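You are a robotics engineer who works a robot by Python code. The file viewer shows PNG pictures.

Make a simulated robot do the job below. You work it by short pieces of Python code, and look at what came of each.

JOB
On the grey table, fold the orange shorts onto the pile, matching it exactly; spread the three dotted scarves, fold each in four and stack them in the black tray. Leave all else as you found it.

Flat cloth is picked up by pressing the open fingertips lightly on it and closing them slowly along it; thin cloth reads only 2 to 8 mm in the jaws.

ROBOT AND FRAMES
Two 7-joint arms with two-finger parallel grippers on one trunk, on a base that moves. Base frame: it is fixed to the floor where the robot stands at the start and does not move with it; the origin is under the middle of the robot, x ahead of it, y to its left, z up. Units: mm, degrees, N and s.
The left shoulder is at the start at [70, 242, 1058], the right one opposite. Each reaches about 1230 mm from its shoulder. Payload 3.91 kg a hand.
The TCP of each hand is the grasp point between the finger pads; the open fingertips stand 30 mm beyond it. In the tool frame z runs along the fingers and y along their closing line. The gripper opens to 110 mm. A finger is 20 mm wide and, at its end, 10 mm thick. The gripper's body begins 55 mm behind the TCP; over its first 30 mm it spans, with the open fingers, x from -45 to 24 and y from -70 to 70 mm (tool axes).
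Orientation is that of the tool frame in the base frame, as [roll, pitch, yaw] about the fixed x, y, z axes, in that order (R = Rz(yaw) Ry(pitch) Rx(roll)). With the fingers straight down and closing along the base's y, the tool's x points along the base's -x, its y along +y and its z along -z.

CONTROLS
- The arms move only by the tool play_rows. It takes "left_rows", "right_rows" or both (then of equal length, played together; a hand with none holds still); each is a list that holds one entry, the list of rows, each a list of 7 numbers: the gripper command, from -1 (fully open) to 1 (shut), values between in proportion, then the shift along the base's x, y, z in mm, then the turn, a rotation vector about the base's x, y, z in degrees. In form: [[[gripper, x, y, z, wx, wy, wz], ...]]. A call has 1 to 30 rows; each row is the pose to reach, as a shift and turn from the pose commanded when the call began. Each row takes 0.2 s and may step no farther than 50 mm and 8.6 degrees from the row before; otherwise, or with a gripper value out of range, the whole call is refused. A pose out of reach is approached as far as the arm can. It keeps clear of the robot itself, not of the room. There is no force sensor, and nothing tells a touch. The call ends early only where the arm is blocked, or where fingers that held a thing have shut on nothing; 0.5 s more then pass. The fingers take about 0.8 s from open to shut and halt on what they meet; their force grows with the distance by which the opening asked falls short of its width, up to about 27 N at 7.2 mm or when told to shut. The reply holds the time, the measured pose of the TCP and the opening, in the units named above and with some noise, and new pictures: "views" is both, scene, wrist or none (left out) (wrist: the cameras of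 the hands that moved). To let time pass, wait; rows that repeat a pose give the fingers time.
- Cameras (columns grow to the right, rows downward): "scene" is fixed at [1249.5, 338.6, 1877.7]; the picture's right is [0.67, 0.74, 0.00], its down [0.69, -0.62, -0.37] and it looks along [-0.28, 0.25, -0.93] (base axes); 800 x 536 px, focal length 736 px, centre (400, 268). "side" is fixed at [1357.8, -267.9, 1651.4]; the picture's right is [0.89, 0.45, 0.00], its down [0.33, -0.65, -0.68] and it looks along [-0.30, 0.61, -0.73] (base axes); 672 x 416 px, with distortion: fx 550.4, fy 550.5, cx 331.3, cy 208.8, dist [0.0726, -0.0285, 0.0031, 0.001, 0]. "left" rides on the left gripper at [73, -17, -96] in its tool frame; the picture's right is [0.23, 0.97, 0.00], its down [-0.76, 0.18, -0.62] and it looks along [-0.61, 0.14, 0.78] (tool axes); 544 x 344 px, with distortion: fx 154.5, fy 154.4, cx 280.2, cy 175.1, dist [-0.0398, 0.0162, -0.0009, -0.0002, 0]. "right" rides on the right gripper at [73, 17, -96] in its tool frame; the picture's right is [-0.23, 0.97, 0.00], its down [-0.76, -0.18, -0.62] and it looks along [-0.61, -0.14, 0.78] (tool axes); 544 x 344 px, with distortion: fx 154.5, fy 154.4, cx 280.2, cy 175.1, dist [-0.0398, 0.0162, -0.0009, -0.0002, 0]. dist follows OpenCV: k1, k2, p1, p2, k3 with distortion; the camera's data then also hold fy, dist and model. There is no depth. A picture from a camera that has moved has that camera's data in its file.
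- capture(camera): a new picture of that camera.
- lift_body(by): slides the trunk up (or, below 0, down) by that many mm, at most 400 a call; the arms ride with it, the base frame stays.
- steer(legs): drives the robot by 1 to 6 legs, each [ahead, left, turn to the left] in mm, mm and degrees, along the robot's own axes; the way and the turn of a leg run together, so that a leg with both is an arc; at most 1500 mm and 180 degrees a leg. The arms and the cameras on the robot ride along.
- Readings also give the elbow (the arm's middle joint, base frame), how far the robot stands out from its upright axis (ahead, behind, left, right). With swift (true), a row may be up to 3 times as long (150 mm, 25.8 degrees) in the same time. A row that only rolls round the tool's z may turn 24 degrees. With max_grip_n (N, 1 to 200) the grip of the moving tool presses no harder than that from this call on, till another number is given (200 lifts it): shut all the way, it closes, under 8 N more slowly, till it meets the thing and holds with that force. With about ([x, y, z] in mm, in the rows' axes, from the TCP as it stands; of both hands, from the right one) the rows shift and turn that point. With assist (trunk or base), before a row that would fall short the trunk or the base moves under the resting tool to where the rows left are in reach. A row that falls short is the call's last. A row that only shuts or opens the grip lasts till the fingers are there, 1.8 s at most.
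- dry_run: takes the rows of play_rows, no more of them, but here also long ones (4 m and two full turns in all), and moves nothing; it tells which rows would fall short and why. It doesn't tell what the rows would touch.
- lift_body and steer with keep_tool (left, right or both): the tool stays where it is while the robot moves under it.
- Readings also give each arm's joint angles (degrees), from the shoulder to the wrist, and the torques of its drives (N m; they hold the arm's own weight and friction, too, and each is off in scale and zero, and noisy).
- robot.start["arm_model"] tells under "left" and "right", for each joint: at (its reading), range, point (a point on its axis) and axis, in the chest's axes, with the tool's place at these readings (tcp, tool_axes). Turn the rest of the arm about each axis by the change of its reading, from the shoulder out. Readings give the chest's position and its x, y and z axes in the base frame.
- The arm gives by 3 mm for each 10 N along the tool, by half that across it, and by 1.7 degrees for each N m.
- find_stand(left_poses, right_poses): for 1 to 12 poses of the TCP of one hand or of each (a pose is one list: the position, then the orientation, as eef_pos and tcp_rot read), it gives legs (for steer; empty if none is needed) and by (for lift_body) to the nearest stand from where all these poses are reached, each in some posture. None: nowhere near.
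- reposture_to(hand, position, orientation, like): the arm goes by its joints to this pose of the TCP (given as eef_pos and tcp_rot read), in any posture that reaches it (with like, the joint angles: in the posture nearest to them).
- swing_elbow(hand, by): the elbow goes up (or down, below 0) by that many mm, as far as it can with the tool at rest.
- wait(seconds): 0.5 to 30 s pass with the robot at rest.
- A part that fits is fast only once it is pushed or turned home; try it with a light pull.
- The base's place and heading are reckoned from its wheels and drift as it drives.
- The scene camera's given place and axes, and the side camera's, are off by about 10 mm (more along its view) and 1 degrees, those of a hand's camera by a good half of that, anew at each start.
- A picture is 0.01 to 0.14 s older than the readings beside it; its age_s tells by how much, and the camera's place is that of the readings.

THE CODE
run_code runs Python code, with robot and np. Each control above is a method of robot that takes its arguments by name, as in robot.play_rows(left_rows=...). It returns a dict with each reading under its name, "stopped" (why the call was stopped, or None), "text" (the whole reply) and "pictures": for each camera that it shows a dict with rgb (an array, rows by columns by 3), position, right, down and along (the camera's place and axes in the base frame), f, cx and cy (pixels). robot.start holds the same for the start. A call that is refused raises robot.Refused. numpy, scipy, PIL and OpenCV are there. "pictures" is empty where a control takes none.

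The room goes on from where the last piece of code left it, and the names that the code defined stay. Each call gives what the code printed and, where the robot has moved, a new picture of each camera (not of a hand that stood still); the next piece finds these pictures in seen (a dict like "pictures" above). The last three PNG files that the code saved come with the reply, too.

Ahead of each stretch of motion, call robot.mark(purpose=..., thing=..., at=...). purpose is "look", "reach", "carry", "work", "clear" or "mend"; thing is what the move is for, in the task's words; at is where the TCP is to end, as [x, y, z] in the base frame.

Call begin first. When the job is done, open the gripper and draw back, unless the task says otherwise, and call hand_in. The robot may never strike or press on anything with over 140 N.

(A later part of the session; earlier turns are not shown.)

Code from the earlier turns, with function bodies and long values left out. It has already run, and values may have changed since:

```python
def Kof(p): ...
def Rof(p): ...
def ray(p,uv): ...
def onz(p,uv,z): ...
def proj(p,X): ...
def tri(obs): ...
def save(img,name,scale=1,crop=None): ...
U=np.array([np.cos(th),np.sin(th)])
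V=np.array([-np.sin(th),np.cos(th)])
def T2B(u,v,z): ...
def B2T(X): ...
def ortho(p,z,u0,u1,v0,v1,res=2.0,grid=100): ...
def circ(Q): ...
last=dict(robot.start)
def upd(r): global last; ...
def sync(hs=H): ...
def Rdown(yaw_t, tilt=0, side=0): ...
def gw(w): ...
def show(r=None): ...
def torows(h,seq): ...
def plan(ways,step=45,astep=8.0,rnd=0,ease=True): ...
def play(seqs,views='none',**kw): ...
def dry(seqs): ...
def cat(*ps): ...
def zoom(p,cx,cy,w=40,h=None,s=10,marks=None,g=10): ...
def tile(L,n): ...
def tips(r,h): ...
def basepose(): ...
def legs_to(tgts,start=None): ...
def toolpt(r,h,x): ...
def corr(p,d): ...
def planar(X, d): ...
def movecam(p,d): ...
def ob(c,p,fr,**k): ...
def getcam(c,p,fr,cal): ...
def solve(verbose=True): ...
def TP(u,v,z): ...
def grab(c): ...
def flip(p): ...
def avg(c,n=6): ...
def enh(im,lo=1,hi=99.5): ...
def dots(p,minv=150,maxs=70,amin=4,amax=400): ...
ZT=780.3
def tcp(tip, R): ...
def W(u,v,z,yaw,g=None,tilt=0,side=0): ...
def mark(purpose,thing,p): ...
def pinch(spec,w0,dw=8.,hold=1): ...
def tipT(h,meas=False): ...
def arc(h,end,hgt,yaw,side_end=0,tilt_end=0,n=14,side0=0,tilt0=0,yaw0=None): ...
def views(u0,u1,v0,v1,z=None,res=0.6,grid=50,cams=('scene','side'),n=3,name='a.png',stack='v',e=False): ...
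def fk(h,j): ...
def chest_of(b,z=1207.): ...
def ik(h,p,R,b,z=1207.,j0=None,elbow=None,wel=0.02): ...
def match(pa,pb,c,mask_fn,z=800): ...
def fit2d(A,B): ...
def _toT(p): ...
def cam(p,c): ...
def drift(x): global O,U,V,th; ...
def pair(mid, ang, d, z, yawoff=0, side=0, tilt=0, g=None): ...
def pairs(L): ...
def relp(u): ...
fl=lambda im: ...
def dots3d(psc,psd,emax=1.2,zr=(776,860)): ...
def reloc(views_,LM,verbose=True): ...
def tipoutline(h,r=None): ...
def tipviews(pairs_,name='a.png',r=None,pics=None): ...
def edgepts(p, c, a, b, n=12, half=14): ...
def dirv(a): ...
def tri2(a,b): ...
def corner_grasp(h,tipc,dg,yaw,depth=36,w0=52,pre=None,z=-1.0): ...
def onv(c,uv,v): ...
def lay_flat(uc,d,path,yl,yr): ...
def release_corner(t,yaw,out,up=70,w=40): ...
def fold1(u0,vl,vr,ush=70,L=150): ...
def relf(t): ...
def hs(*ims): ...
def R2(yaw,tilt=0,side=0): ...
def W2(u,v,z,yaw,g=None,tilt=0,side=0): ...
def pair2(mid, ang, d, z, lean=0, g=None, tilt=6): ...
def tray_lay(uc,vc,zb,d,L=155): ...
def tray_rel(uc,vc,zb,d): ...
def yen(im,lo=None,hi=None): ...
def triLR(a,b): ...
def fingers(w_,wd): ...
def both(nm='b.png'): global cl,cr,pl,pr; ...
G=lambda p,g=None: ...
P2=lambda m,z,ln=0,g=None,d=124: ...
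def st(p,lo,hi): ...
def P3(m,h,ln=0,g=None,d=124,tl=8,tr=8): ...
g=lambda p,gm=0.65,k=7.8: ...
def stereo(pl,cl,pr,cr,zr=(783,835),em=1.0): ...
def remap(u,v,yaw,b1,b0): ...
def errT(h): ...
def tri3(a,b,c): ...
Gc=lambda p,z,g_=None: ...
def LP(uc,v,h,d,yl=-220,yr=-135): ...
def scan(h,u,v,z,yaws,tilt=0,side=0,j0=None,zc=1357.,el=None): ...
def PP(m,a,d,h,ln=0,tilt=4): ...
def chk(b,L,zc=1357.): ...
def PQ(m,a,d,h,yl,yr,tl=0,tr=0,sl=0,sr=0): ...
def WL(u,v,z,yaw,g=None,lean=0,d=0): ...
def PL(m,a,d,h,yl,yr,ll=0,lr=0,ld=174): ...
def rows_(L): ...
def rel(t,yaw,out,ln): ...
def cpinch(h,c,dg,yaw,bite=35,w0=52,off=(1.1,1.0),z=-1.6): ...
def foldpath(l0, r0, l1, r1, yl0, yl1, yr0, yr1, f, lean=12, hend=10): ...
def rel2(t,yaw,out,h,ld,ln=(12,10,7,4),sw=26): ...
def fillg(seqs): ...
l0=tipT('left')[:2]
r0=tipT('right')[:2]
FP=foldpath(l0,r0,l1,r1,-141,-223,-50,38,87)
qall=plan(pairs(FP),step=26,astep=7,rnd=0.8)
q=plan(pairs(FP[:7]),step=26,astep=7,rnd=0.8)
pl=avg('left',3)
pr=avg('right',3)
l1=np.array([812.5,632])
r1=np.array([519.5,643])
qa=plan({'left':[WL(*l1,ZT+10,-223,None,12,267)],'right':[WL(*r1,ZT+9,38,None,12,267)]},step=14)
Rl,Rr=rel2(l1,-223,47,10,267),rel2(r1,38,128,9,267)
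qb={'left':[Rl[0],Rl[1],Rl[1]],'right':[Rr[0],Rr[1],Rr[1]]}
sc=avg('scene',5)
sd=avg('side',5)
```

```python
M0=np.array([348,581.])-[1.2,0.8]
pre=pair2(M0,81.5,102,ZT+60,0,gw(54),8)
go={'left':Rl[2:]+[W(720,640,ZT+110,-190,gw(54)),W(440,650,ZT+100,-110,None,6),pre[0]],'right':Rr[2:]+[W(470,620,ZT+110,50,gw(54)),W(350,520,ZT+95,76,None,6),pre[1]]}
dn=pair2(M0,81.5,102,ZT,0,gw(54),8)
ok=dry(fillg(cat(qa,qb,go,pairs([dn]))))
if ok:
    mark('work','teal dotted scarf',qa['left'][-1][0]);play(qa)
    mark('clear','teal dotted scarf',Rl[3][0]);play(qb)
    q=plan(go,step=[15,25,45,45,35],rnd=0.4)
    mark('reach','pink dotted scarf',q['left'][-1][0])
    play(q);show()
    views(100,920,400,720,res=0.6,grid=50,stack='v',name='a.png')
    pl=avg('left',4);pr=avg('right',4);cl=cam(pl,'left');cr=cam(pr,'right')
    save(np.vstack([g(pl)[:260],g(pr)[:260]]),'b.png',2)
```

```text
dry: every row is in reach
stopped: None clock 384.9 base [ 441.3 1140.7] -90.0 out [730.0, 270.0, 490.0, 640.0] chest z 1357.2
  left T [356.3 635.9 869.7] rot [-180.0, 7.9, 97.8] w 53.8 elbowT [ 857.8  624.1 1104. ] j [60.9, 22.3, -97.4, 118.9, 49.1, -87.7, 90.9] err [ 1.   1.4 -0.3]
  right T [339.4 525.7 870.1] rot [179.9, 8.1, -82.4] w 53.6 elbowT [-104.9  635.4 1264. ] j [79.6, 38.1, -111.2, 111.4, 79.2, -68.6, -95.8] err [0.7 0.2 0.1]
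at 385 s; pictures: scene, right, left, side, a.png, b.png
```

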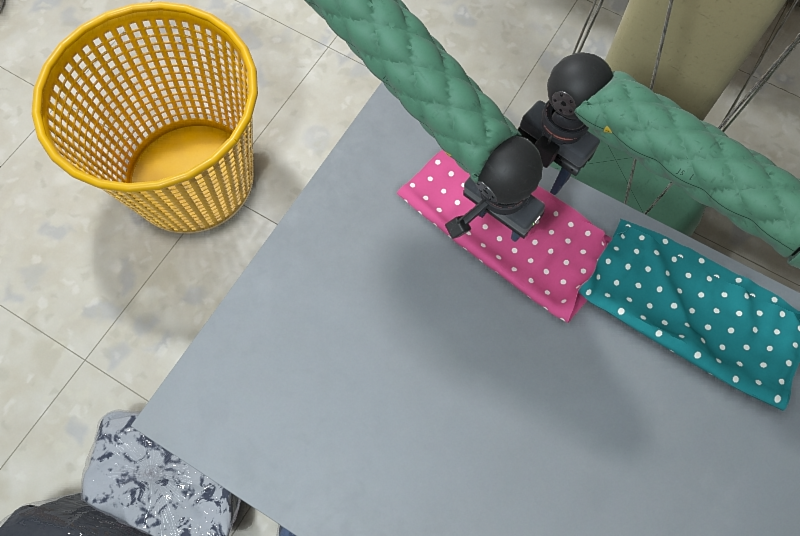

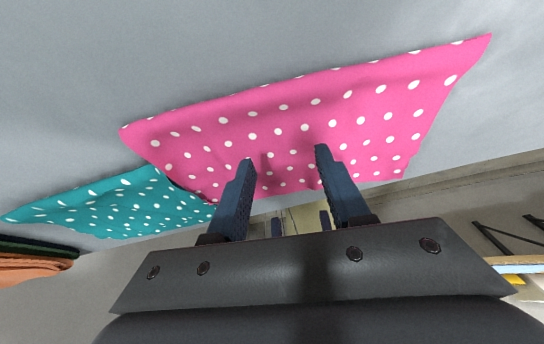

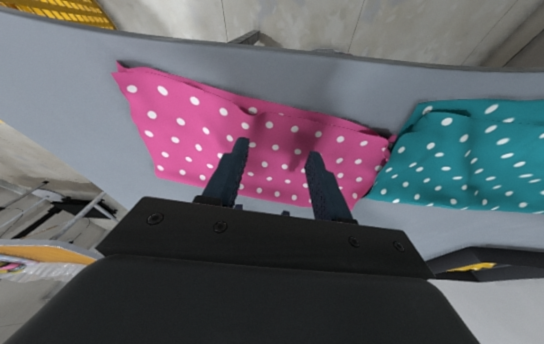

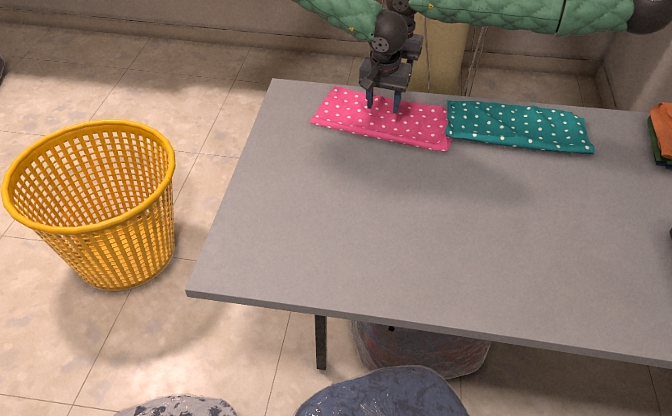

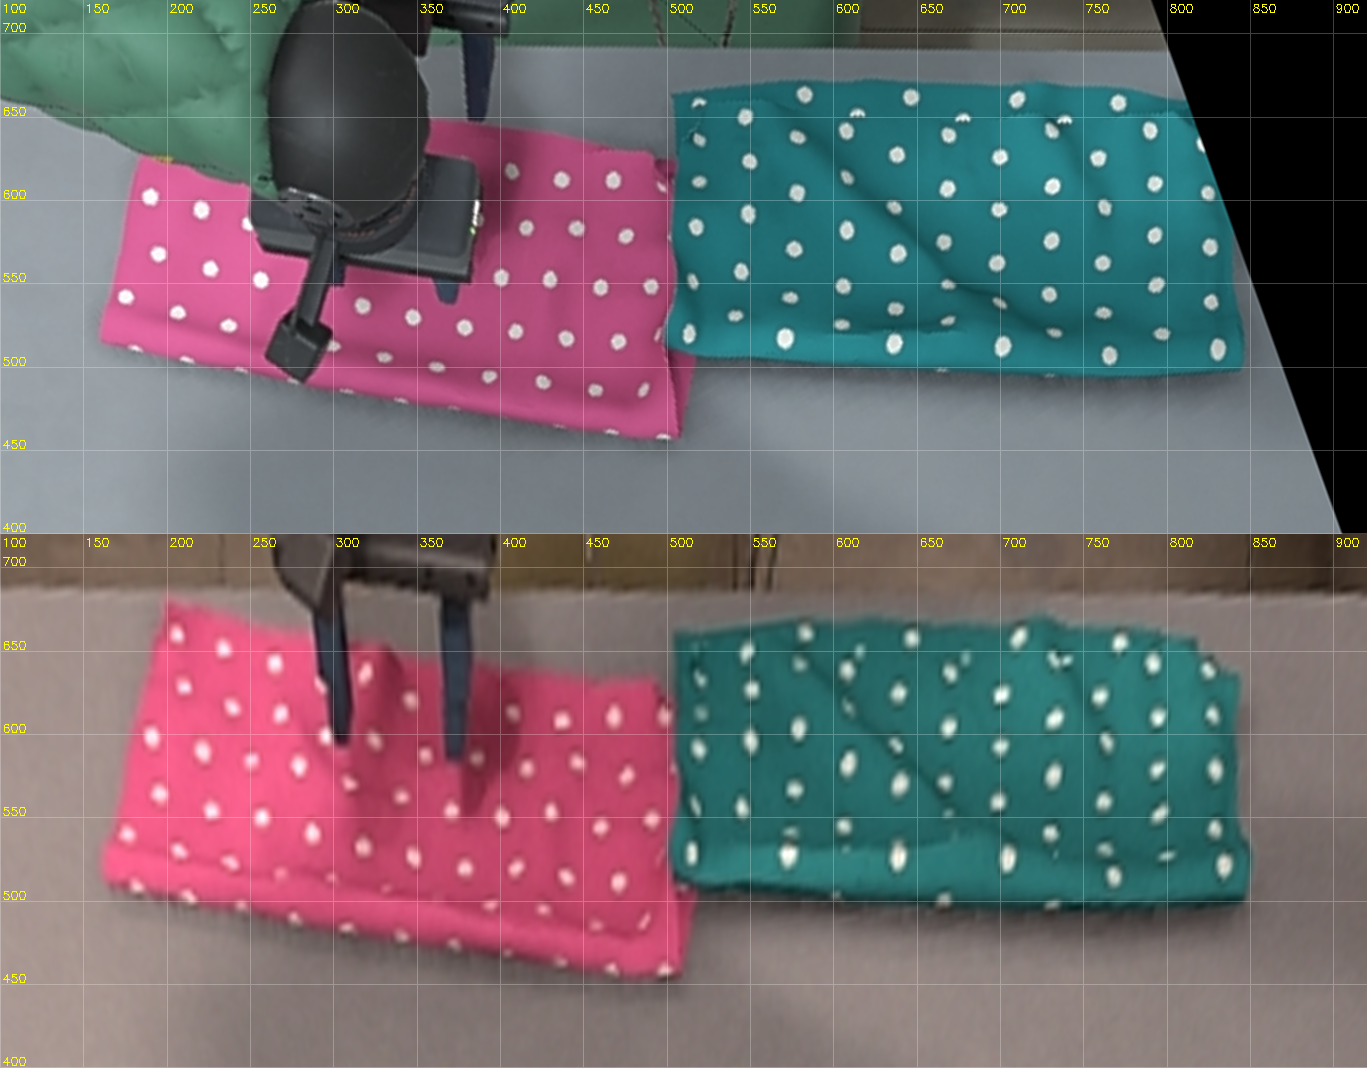

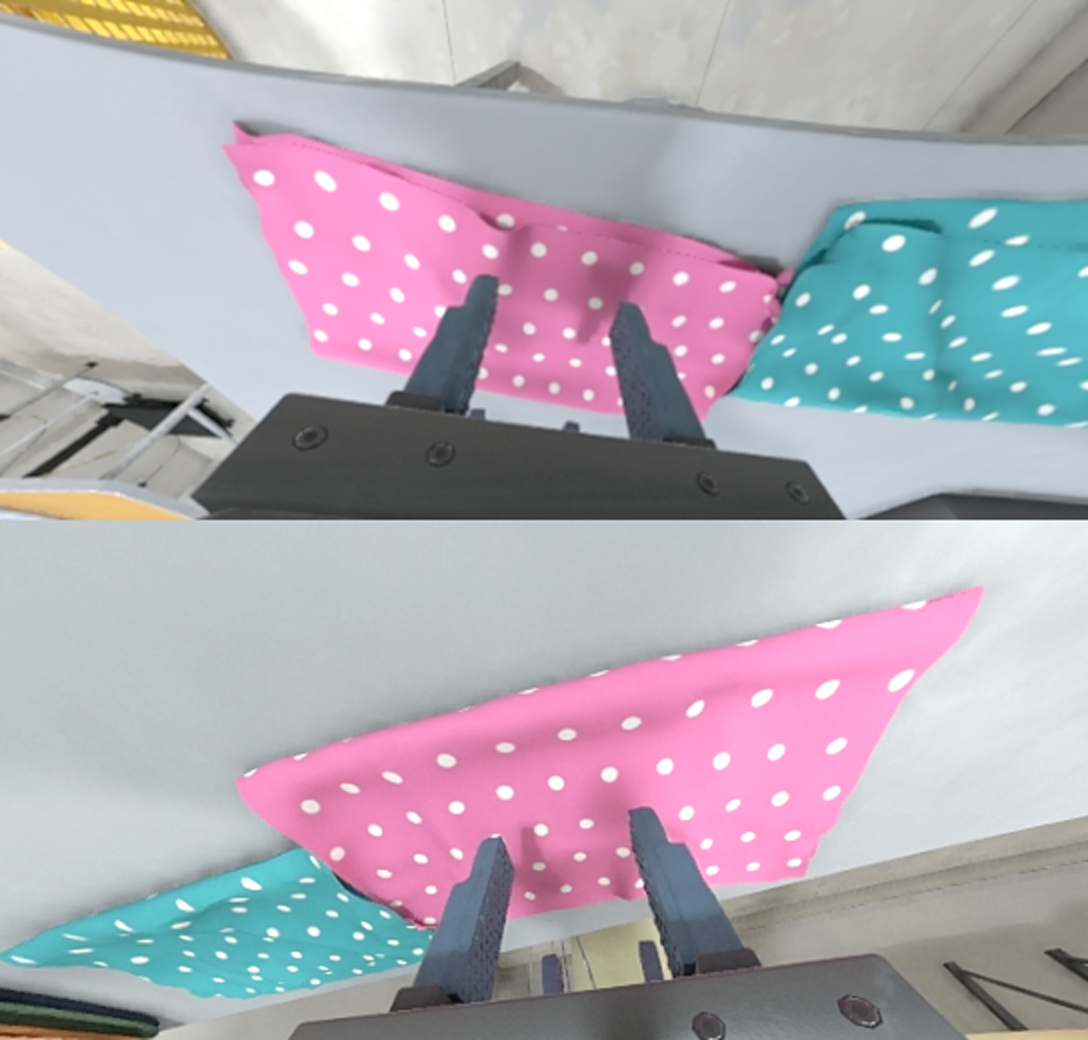

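```python
M0=np.array([333,481.])+97.5*dirv(81.5)-[0.9,0.8]
q=plan(pairs([pair2(M0,81.5,100,ZT+12,0,gw(54),7),pair2(M0,81.5,100,ZT+0.3,0,gw(54),7)]),step=[28,8])
mark('reach','pink dotted scarf',q['left'][-1][0])
play(q);print(errT('left'),errT('right'))
play(pinch({'left':dirv(-8.5),'right':dirv(-8.5)},54,dw=7))
show();print(tipT('left',True),tipT('right',True))
pl=avg('left',3);pr=avg('right',3);cl=cam(pl,'left');cr=cam(pr,'right')
save(np.vstack([g(pl)[:260],g(pr)[:260]]),'b.png',2)
```

```text
[1.3 0.8 2.8] [1.3 0.1 2.4]
stopped: None clock 387.9 base [ 441.3 1140.8] -90.0 out [730.0, 270.0, 510.0, 610.0] chest z 1357.3
  left T [379.  626.8 813.1] rot [-179.8, 6.8, 97.6] w 11.6 elbowT [ 877.7  642.2 1086. ] j [58.3, 24.5, -99.3, 115.1, 46.7, -82.8, 87.4] err [0.6 0.9 2.7]
  right T [363.3 519.3 812.8] rot [180.0, 6.8, -82.2] w 8.0 elbowT [ -72.5  621.7 1230. ] j [75.8, 34.0, -112.5, 106.2, 75.4, -65.5, -95.0] err [ 1.1 -0.4  2.4]
[378.3 623.3 783.3] [363.8 522.8 783. ]
at 388 s; pictures: scene, right, left, side, b.png
```

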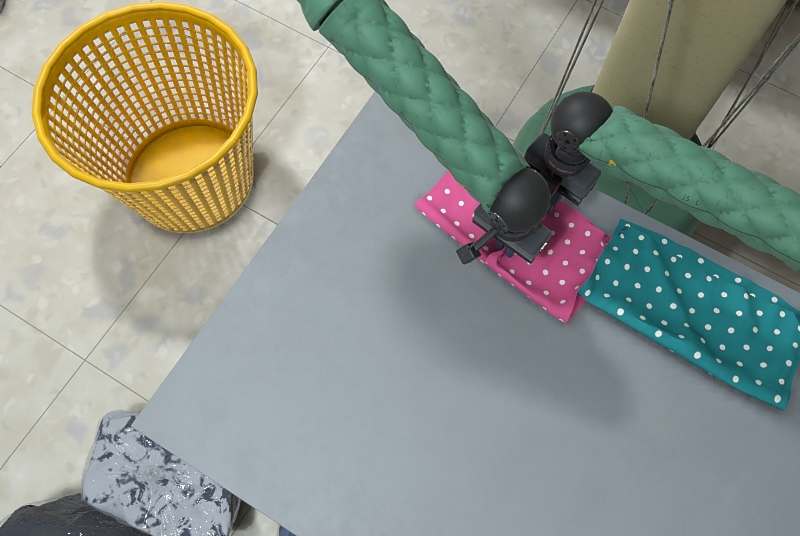

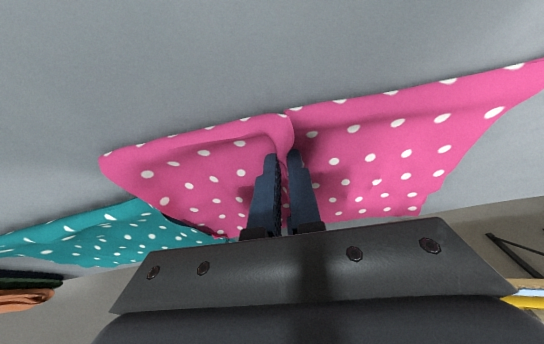

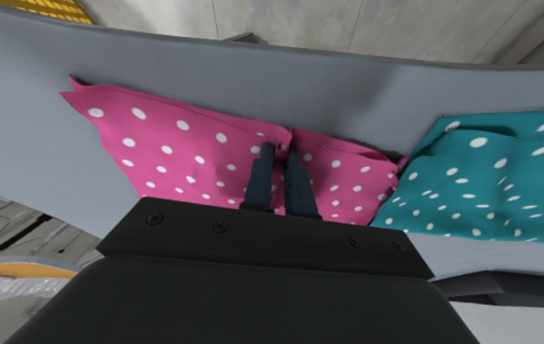

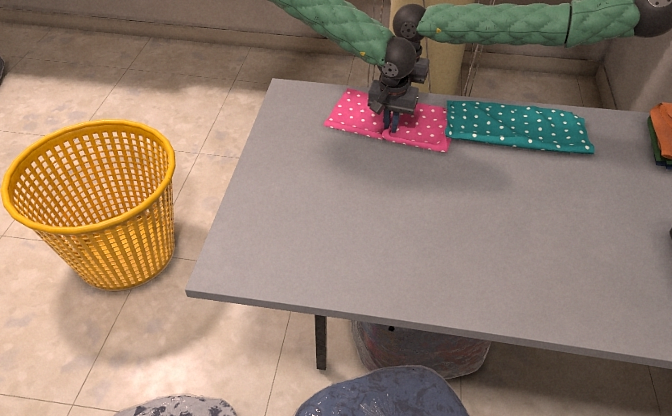

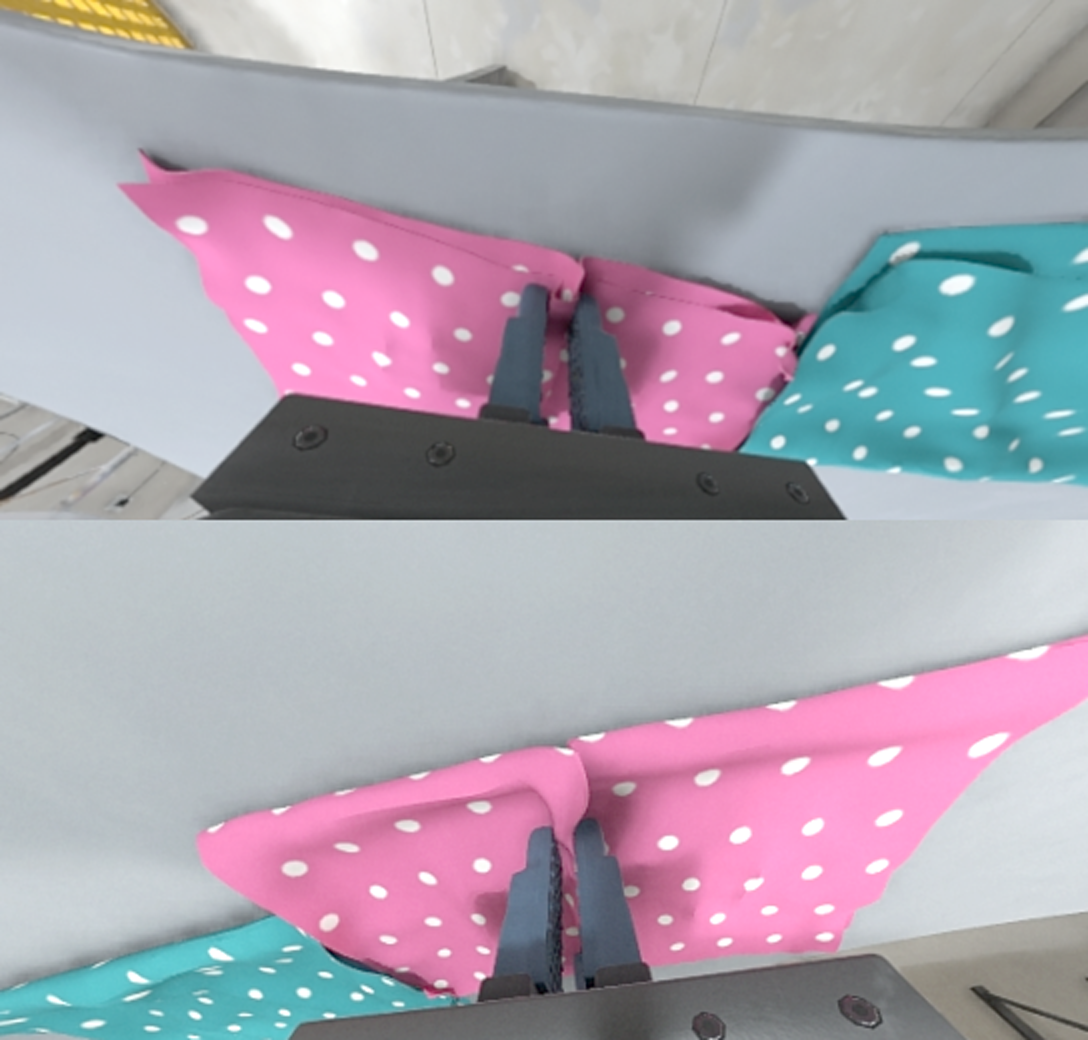

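```python
pl=avg('left',8);pr=avg('right',8);cl=cam(pl,'left');cr=cam(pr,'right')
def ce(p,cx,cy,w,h,s):
    z=zoom(p,cx,cy,w,h,s).astype(float);y=z.mean(2);lo,hi=np.percentile(y,1),np.percentile(y,97);return np.clip((z-lo)/(hi-lo),0,1.0)**0.7*255
save(hs(ce(pl,282,155,70,80,11),ce(pr,282,155,70,100,9)).astype(np.uint8),'b.png')
sd=avg('side',8);sc=avg('scene',6)
save(hs(ce(sd,388,128,50,40,15),ce(sc,500,255,60,50,12)).astype(np.uint8),'a.png')
```

```text
at 388 s; pictures: b.png, a.png
```

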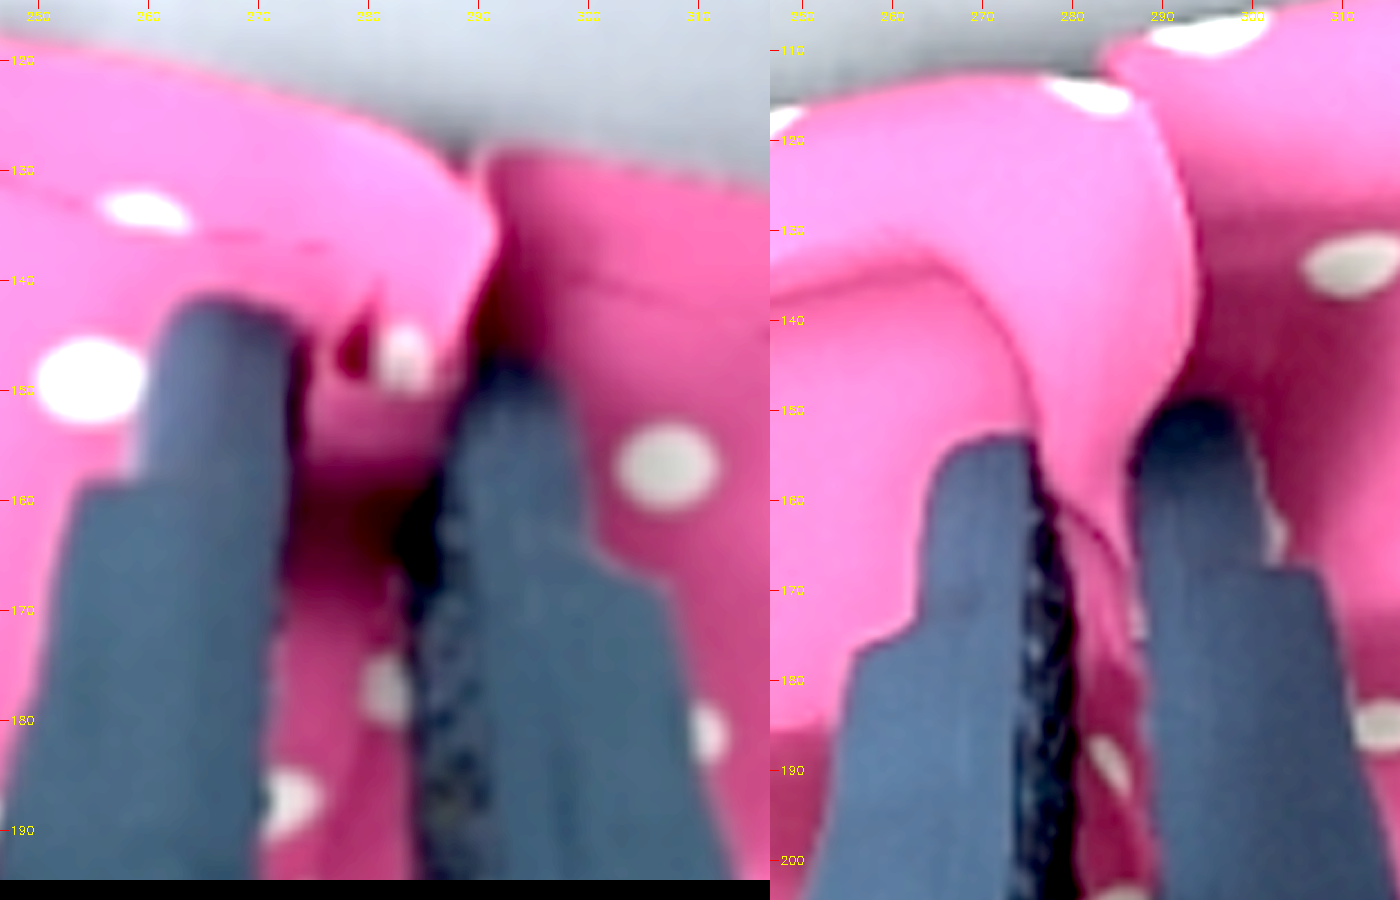

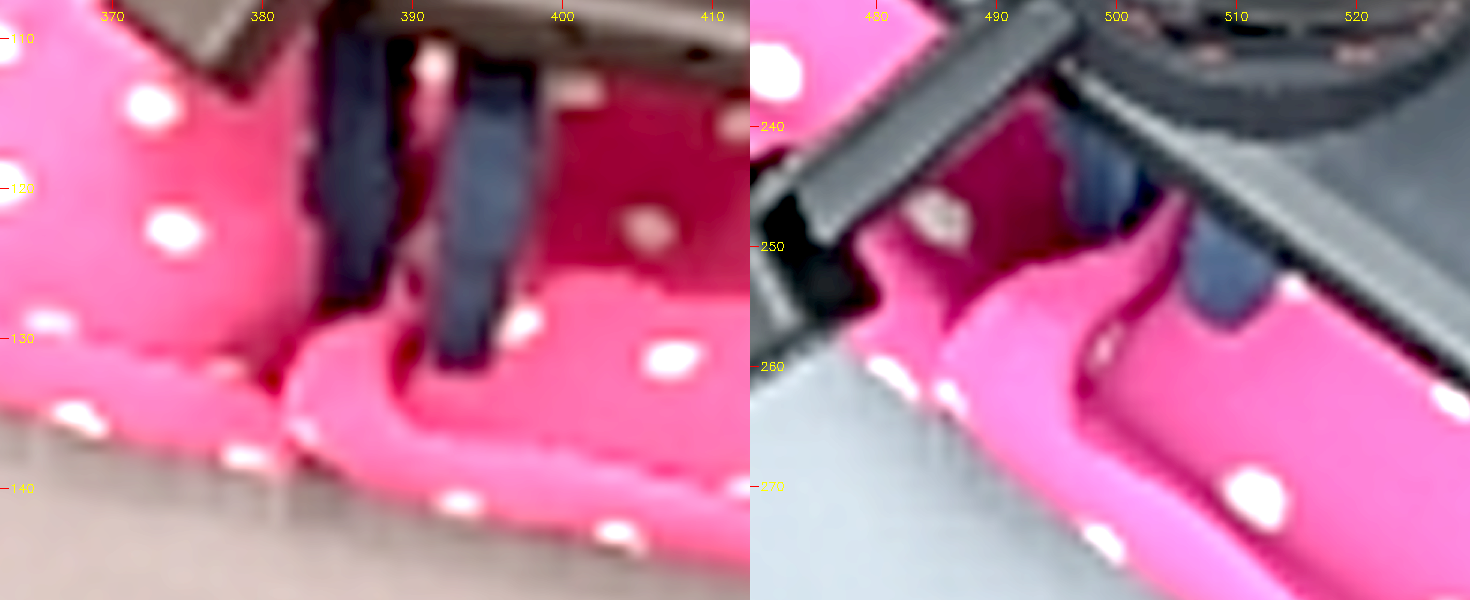

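```python
Ms=(tipT('left')[:2]+tipT('right')[:2])/2;print(Ms)
K=np.array([497,556.])
def PV(x,h,k,ln=0,g_=None,d=100):
    a=81.5+k*(95-81.5);ax=a-90
    # lateral offset of the pair's middle from the snag line stays as at the start
    lat=(Ms-K)@dirv(81.5)
    return pair2(K+x*dirv(ax)+lat*dirv(a),a,d,ZT+h,ln,g_,7)
x0=(Ms-K)@dirv(-8.5);print(x0,(Ms-K)@dirv(81.5))
q=plan(pairs([PV(x0+1,14,0),PV(x0+5,40,0.02)]),step=12)
mark('work','pink dotted scarf',PV(133,10,1)[0][0])
play(q);print(last['left_grip_width'],last['right_grip_width'])
pl=avg('left',4);pr=avg('right',4);cl=cam(pl,'left');cr=cam(pr,'right')
save(hs(ce(pl,282,150,110,100,7),ce(pr,282,150,110,100,7)).astype(np.uint8),'b.png')
```

```text
[370.2 573.1]
-127.8847625047556 -1.8411743381061019
11.6 2.8
at 389 s; pictures: scene, right, left, side, b.png
```

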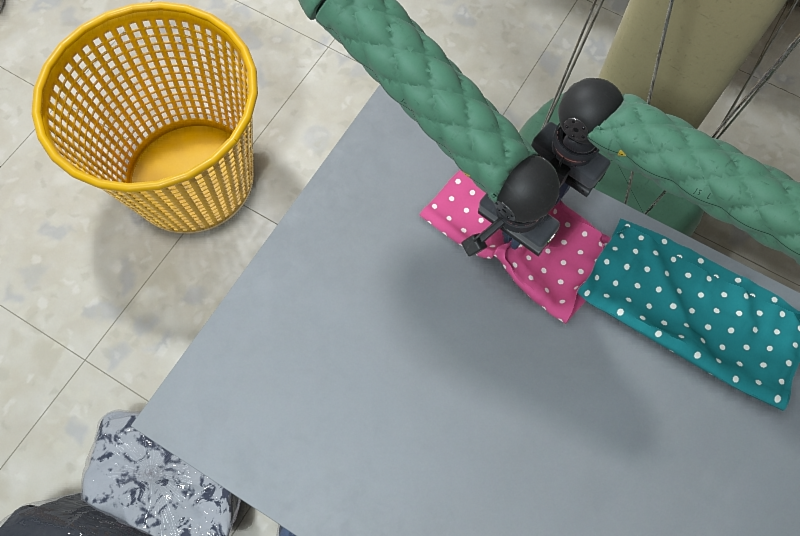

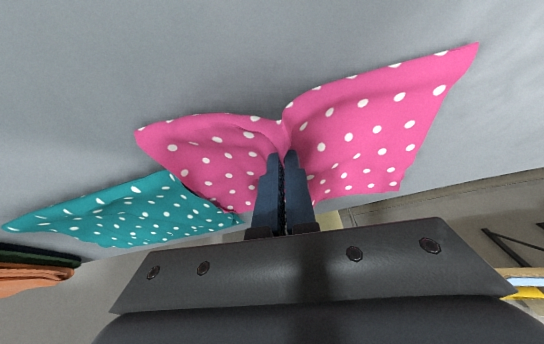

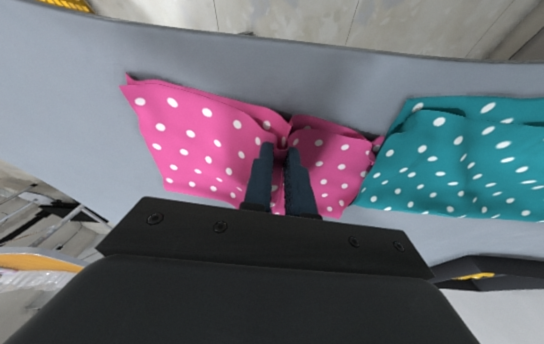

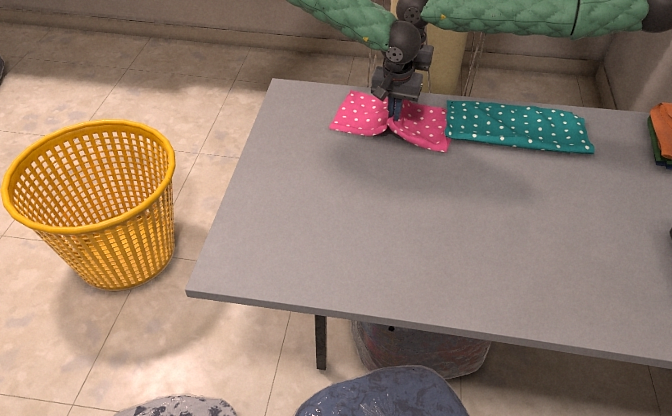

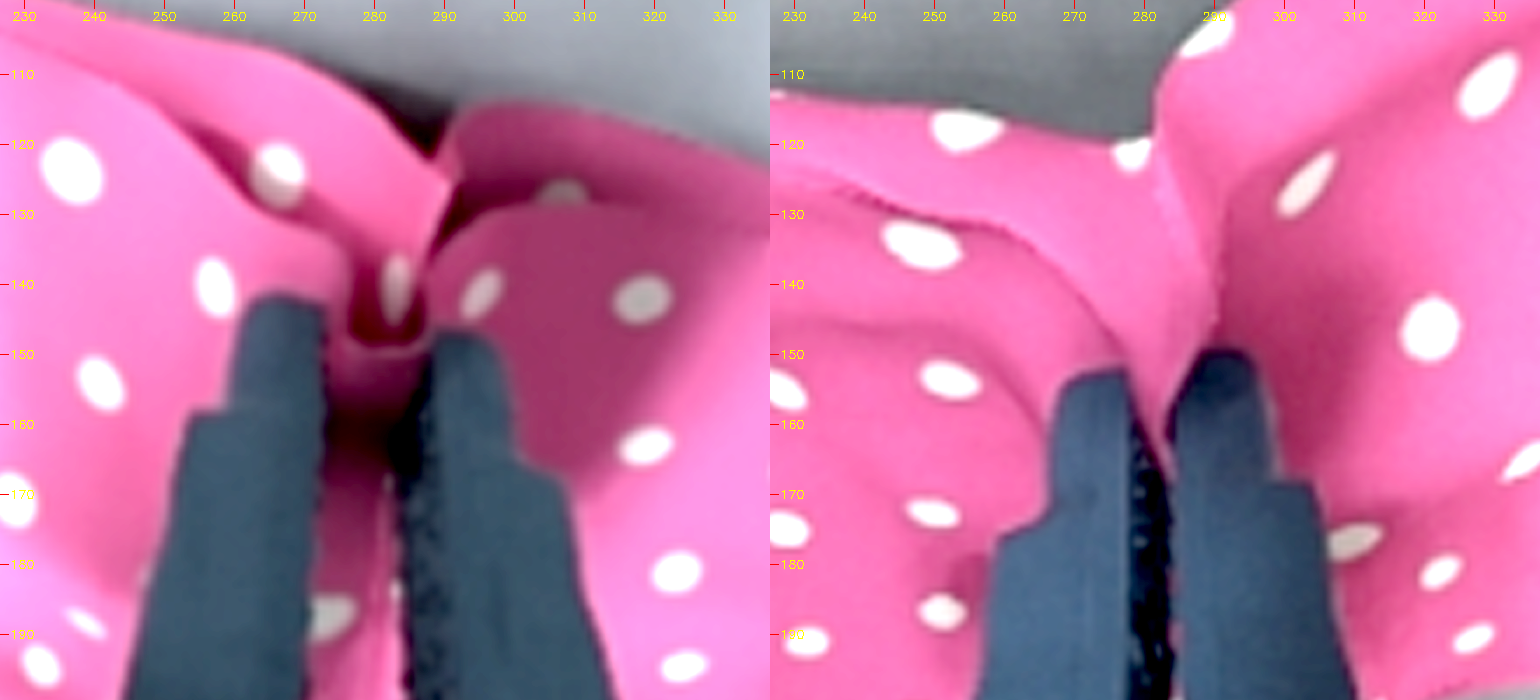

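```python
a=PV(x0+2,2.5,0)
sh=np.r_[dirv(81.5)[0]*U+dirv(81.5)[1]*V,0]
q=plan(pairs([a]),step=15)
mark('mend','pink dotted scarf',a[0][0]-8*sh)
play(q)
p,R,_=a[0]
play({'left':[(p,R,gw(24)),(p-4*sh,R,gw(24)),(p-8*sh,R,gw(24)),(p-8*sh,R,gw(16)),(p-8*sh,R,1.0),(p-8*sh,R,1.0)]})
print(last['left_grip_width'],last['right_grip_width'],errT('left'))
pl=avg('left',4);pr=avg('right',4);cl=cam(pl,'left');cr=cam(pr,'right')
save(hs(ce(pl,282,150,110,100,7),ce(pr,282,150,110,100,7)).astype(np.uint8),'b.png')
```

```text
11.6 2.8 [1.6 0.7 0.8]
at 397 s; pictures: scene, right, left, side, b.png
```

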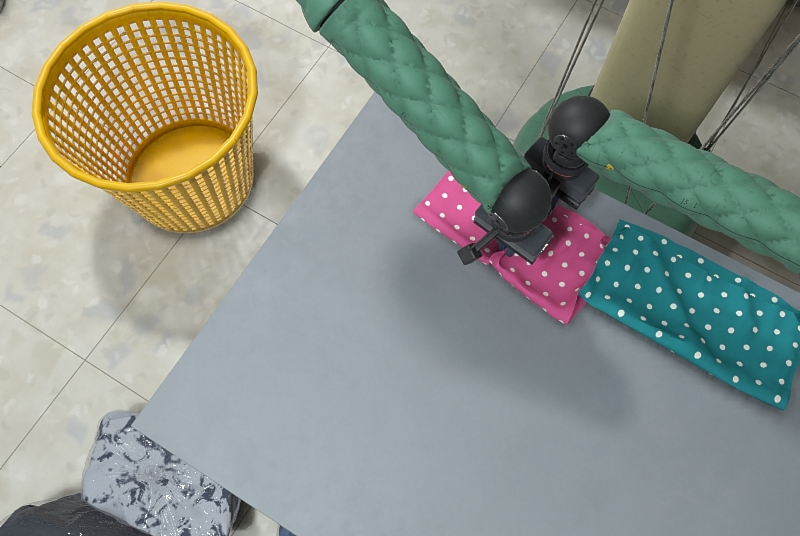

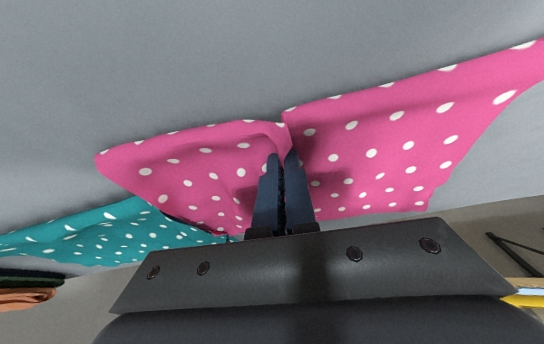

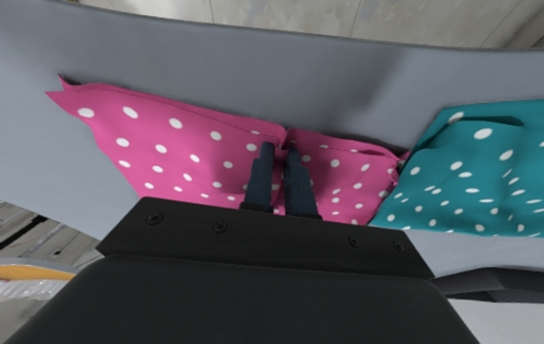

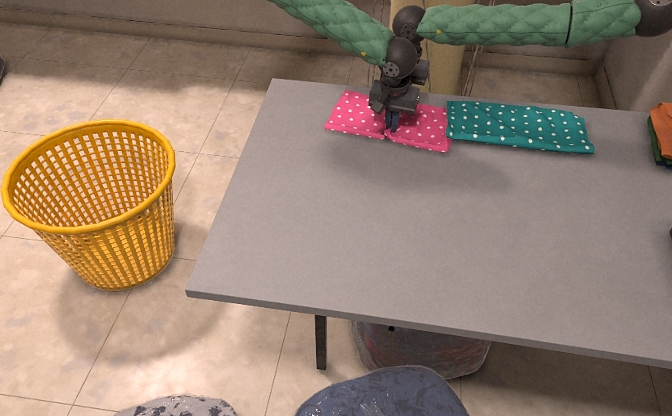

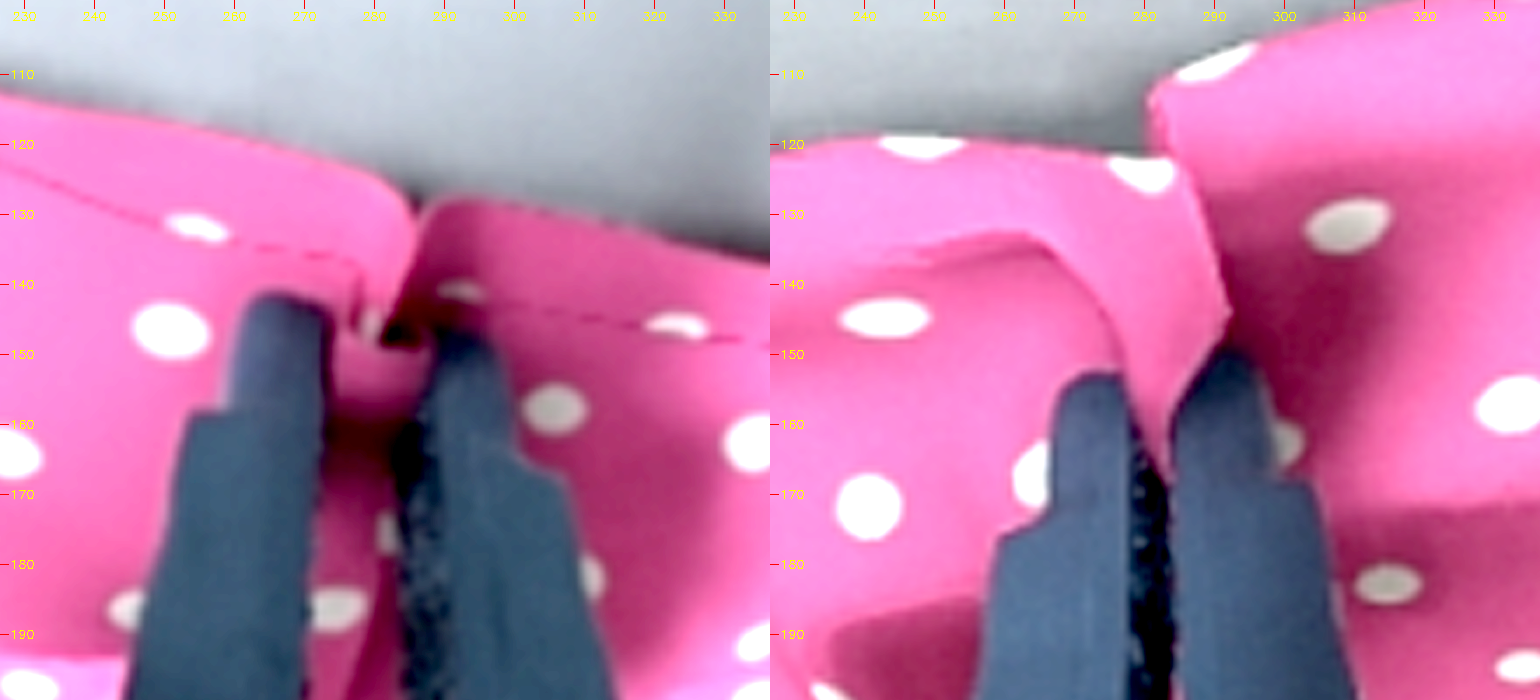

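```python
ax=np.r_[dirv(-8.5)[0]*U+dirv(-8.5)[1]*V,0];up=np.array([0,0,1.])
p,R,_=a[0];p=p-2*sh
mark('mend','pink dotted scarf',p)
play({'left':[(p+4.5*up,R,1.0),(p+4.5*up,R,gw(15)),(p+4.5*up-8*ax,R,gw(29)),(p+4.5*up-9*ax,R,gw(30)),(p-9*ax,R,gw(30)),(p-2.2*up-9*ax,R,gw(30))]})
print(last['left_grip_width'],errT('left'))
pl=avg('left',3);i1=ce(pl,282,150,110,100,7)
play(pinch({'left':dirv(-8.5)},30,dw=6))
print(last['left_grip_width'],last['right_grip_width'],errT('left'))
pl=avg('left',3);save(hs(i1,ce(pl,282,150,110,100,7)).astype(np.uint8),'b.png')
```

```text
29.6 [1.5 0.9 2.7]
3.2 2.8 [1.3 1.  2.7]
at 400 s; pictures: scene, left, side, b.png
```

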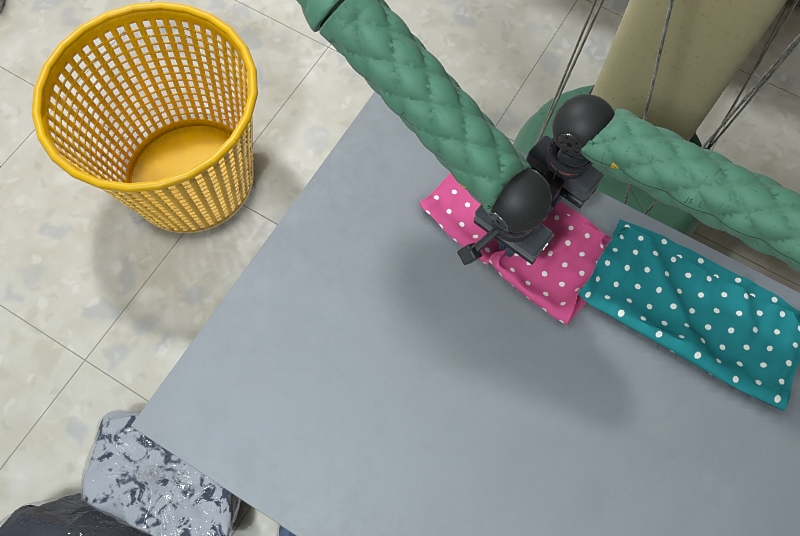

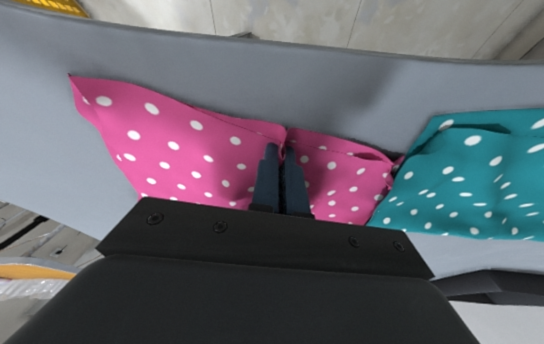

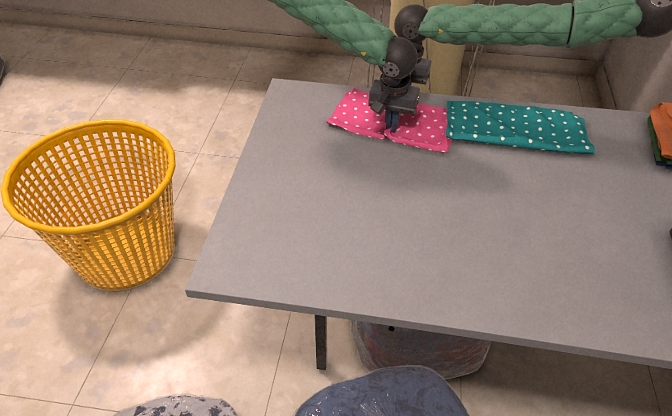

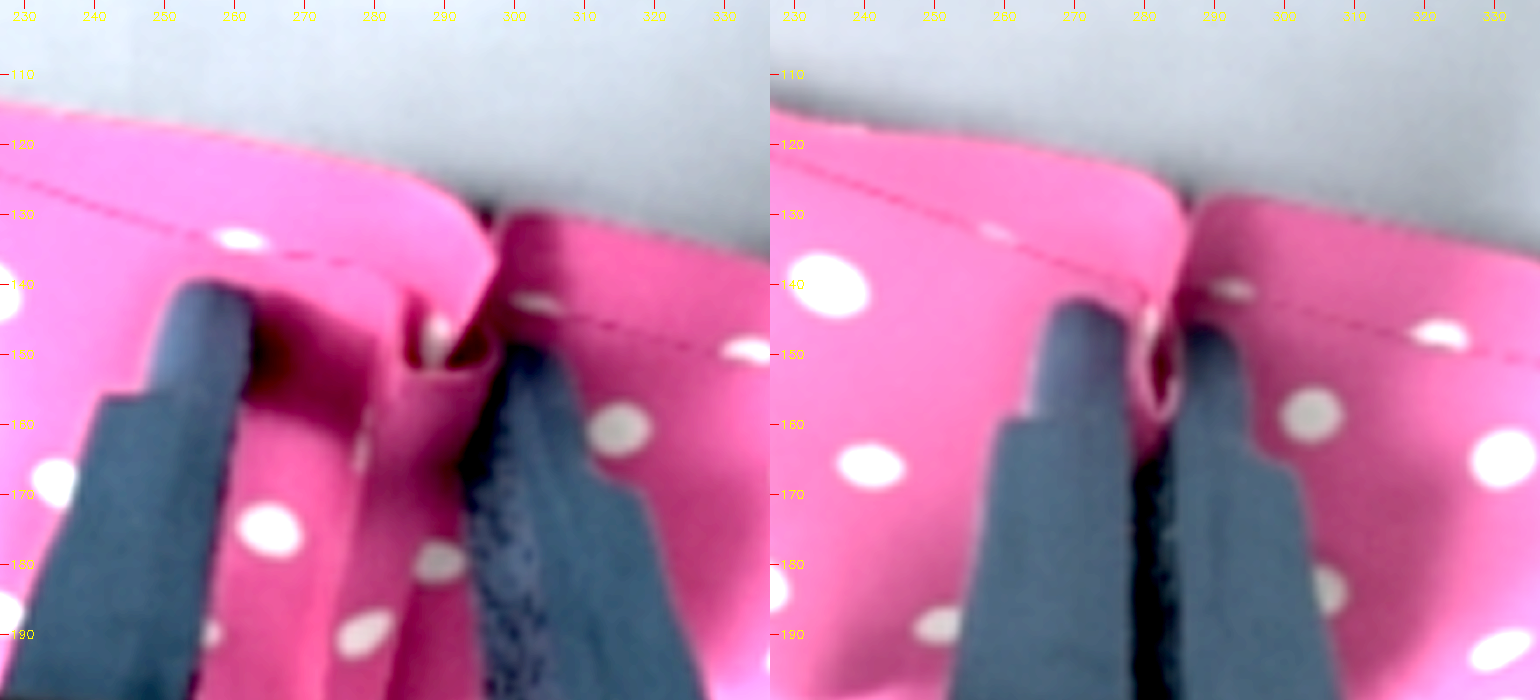

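```python
Ms=(tipT('left')[:2]+tipT('right')[:2])/2;x0=(Ms-K)@dirv(-8.5);print(Ms,x0,np.linalg.norm(tipT('left')-tipT('right')))
P1=[PV(x0+4,40,0.03,d=98),PV(-100,95,0.15,d=98),PV(-55,140,0.3,d=98),PV(0,162,0.5,d=98),PV(48,155,0.68,-2,d=98)]
P2_=[PV(92,114,0.85,-4,d=98),PV(121,62,0.96,-5,d=98),PV(133,24,1,-5,d=98),PV(135,10,1,-4,d=98)]
if dry(plan(pairs(P1+P2_),step=24,rnd=0.7)):
    q=plan(pairs(P1),step=24,rnd=0.7)
    mark('work','pink dotted scarf',P2_[-1][0][0])
    play(q);show()
    sd=avg('side',5);sc=avg('scene',4)
    save(hs(zoom(g(sc,0.8,3.4),600,260,180,180,s=4.5,g=20),zoom(g(sd,0.8,3.4),460,105,120,120,s=6.75,g=10)),'a.png')
    pl=avg('left',3);pr=avg('right',3);cl=cam(pl,'left');cr=cam(pr,'right')
    save(hs(zoom(g(pl),280,130,160,140,s=5),zoom(g(pr),280,130,160,140,s=5)),'b.png')
```

```text
[373.6 571.6] -124.38476250475557 98.07058682398095
dry: every row is in reach
stopped: None clock 403.5 base [ 441.3 1140.8] -90.0 out [760.0, 270.0, 680.0, 450.0] chest z 1357.9
  left T [547.8 607.3 965.4] rot [-177.8, 6.9, 107.2] w 3.0 elbowT [1048.5  702.6 1191. ] j [65.6, 45.7, -90.5, 132.0, 58.0, -85.8, 87.9] err [2.  1.6 0.3]
  right T [548.5 500.6 965.4] rot [178.2, 7.1, -73.5] w 2.8 elbowT [  74.8  548.3 1298. ] j [84.5, 17.3, -105.3, 102.7, 87.5, -76.9, -94.7] err [1.9 0.1 0.3]
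at 404 s; pictures: scene, right, left, side, a.png, b.png
```

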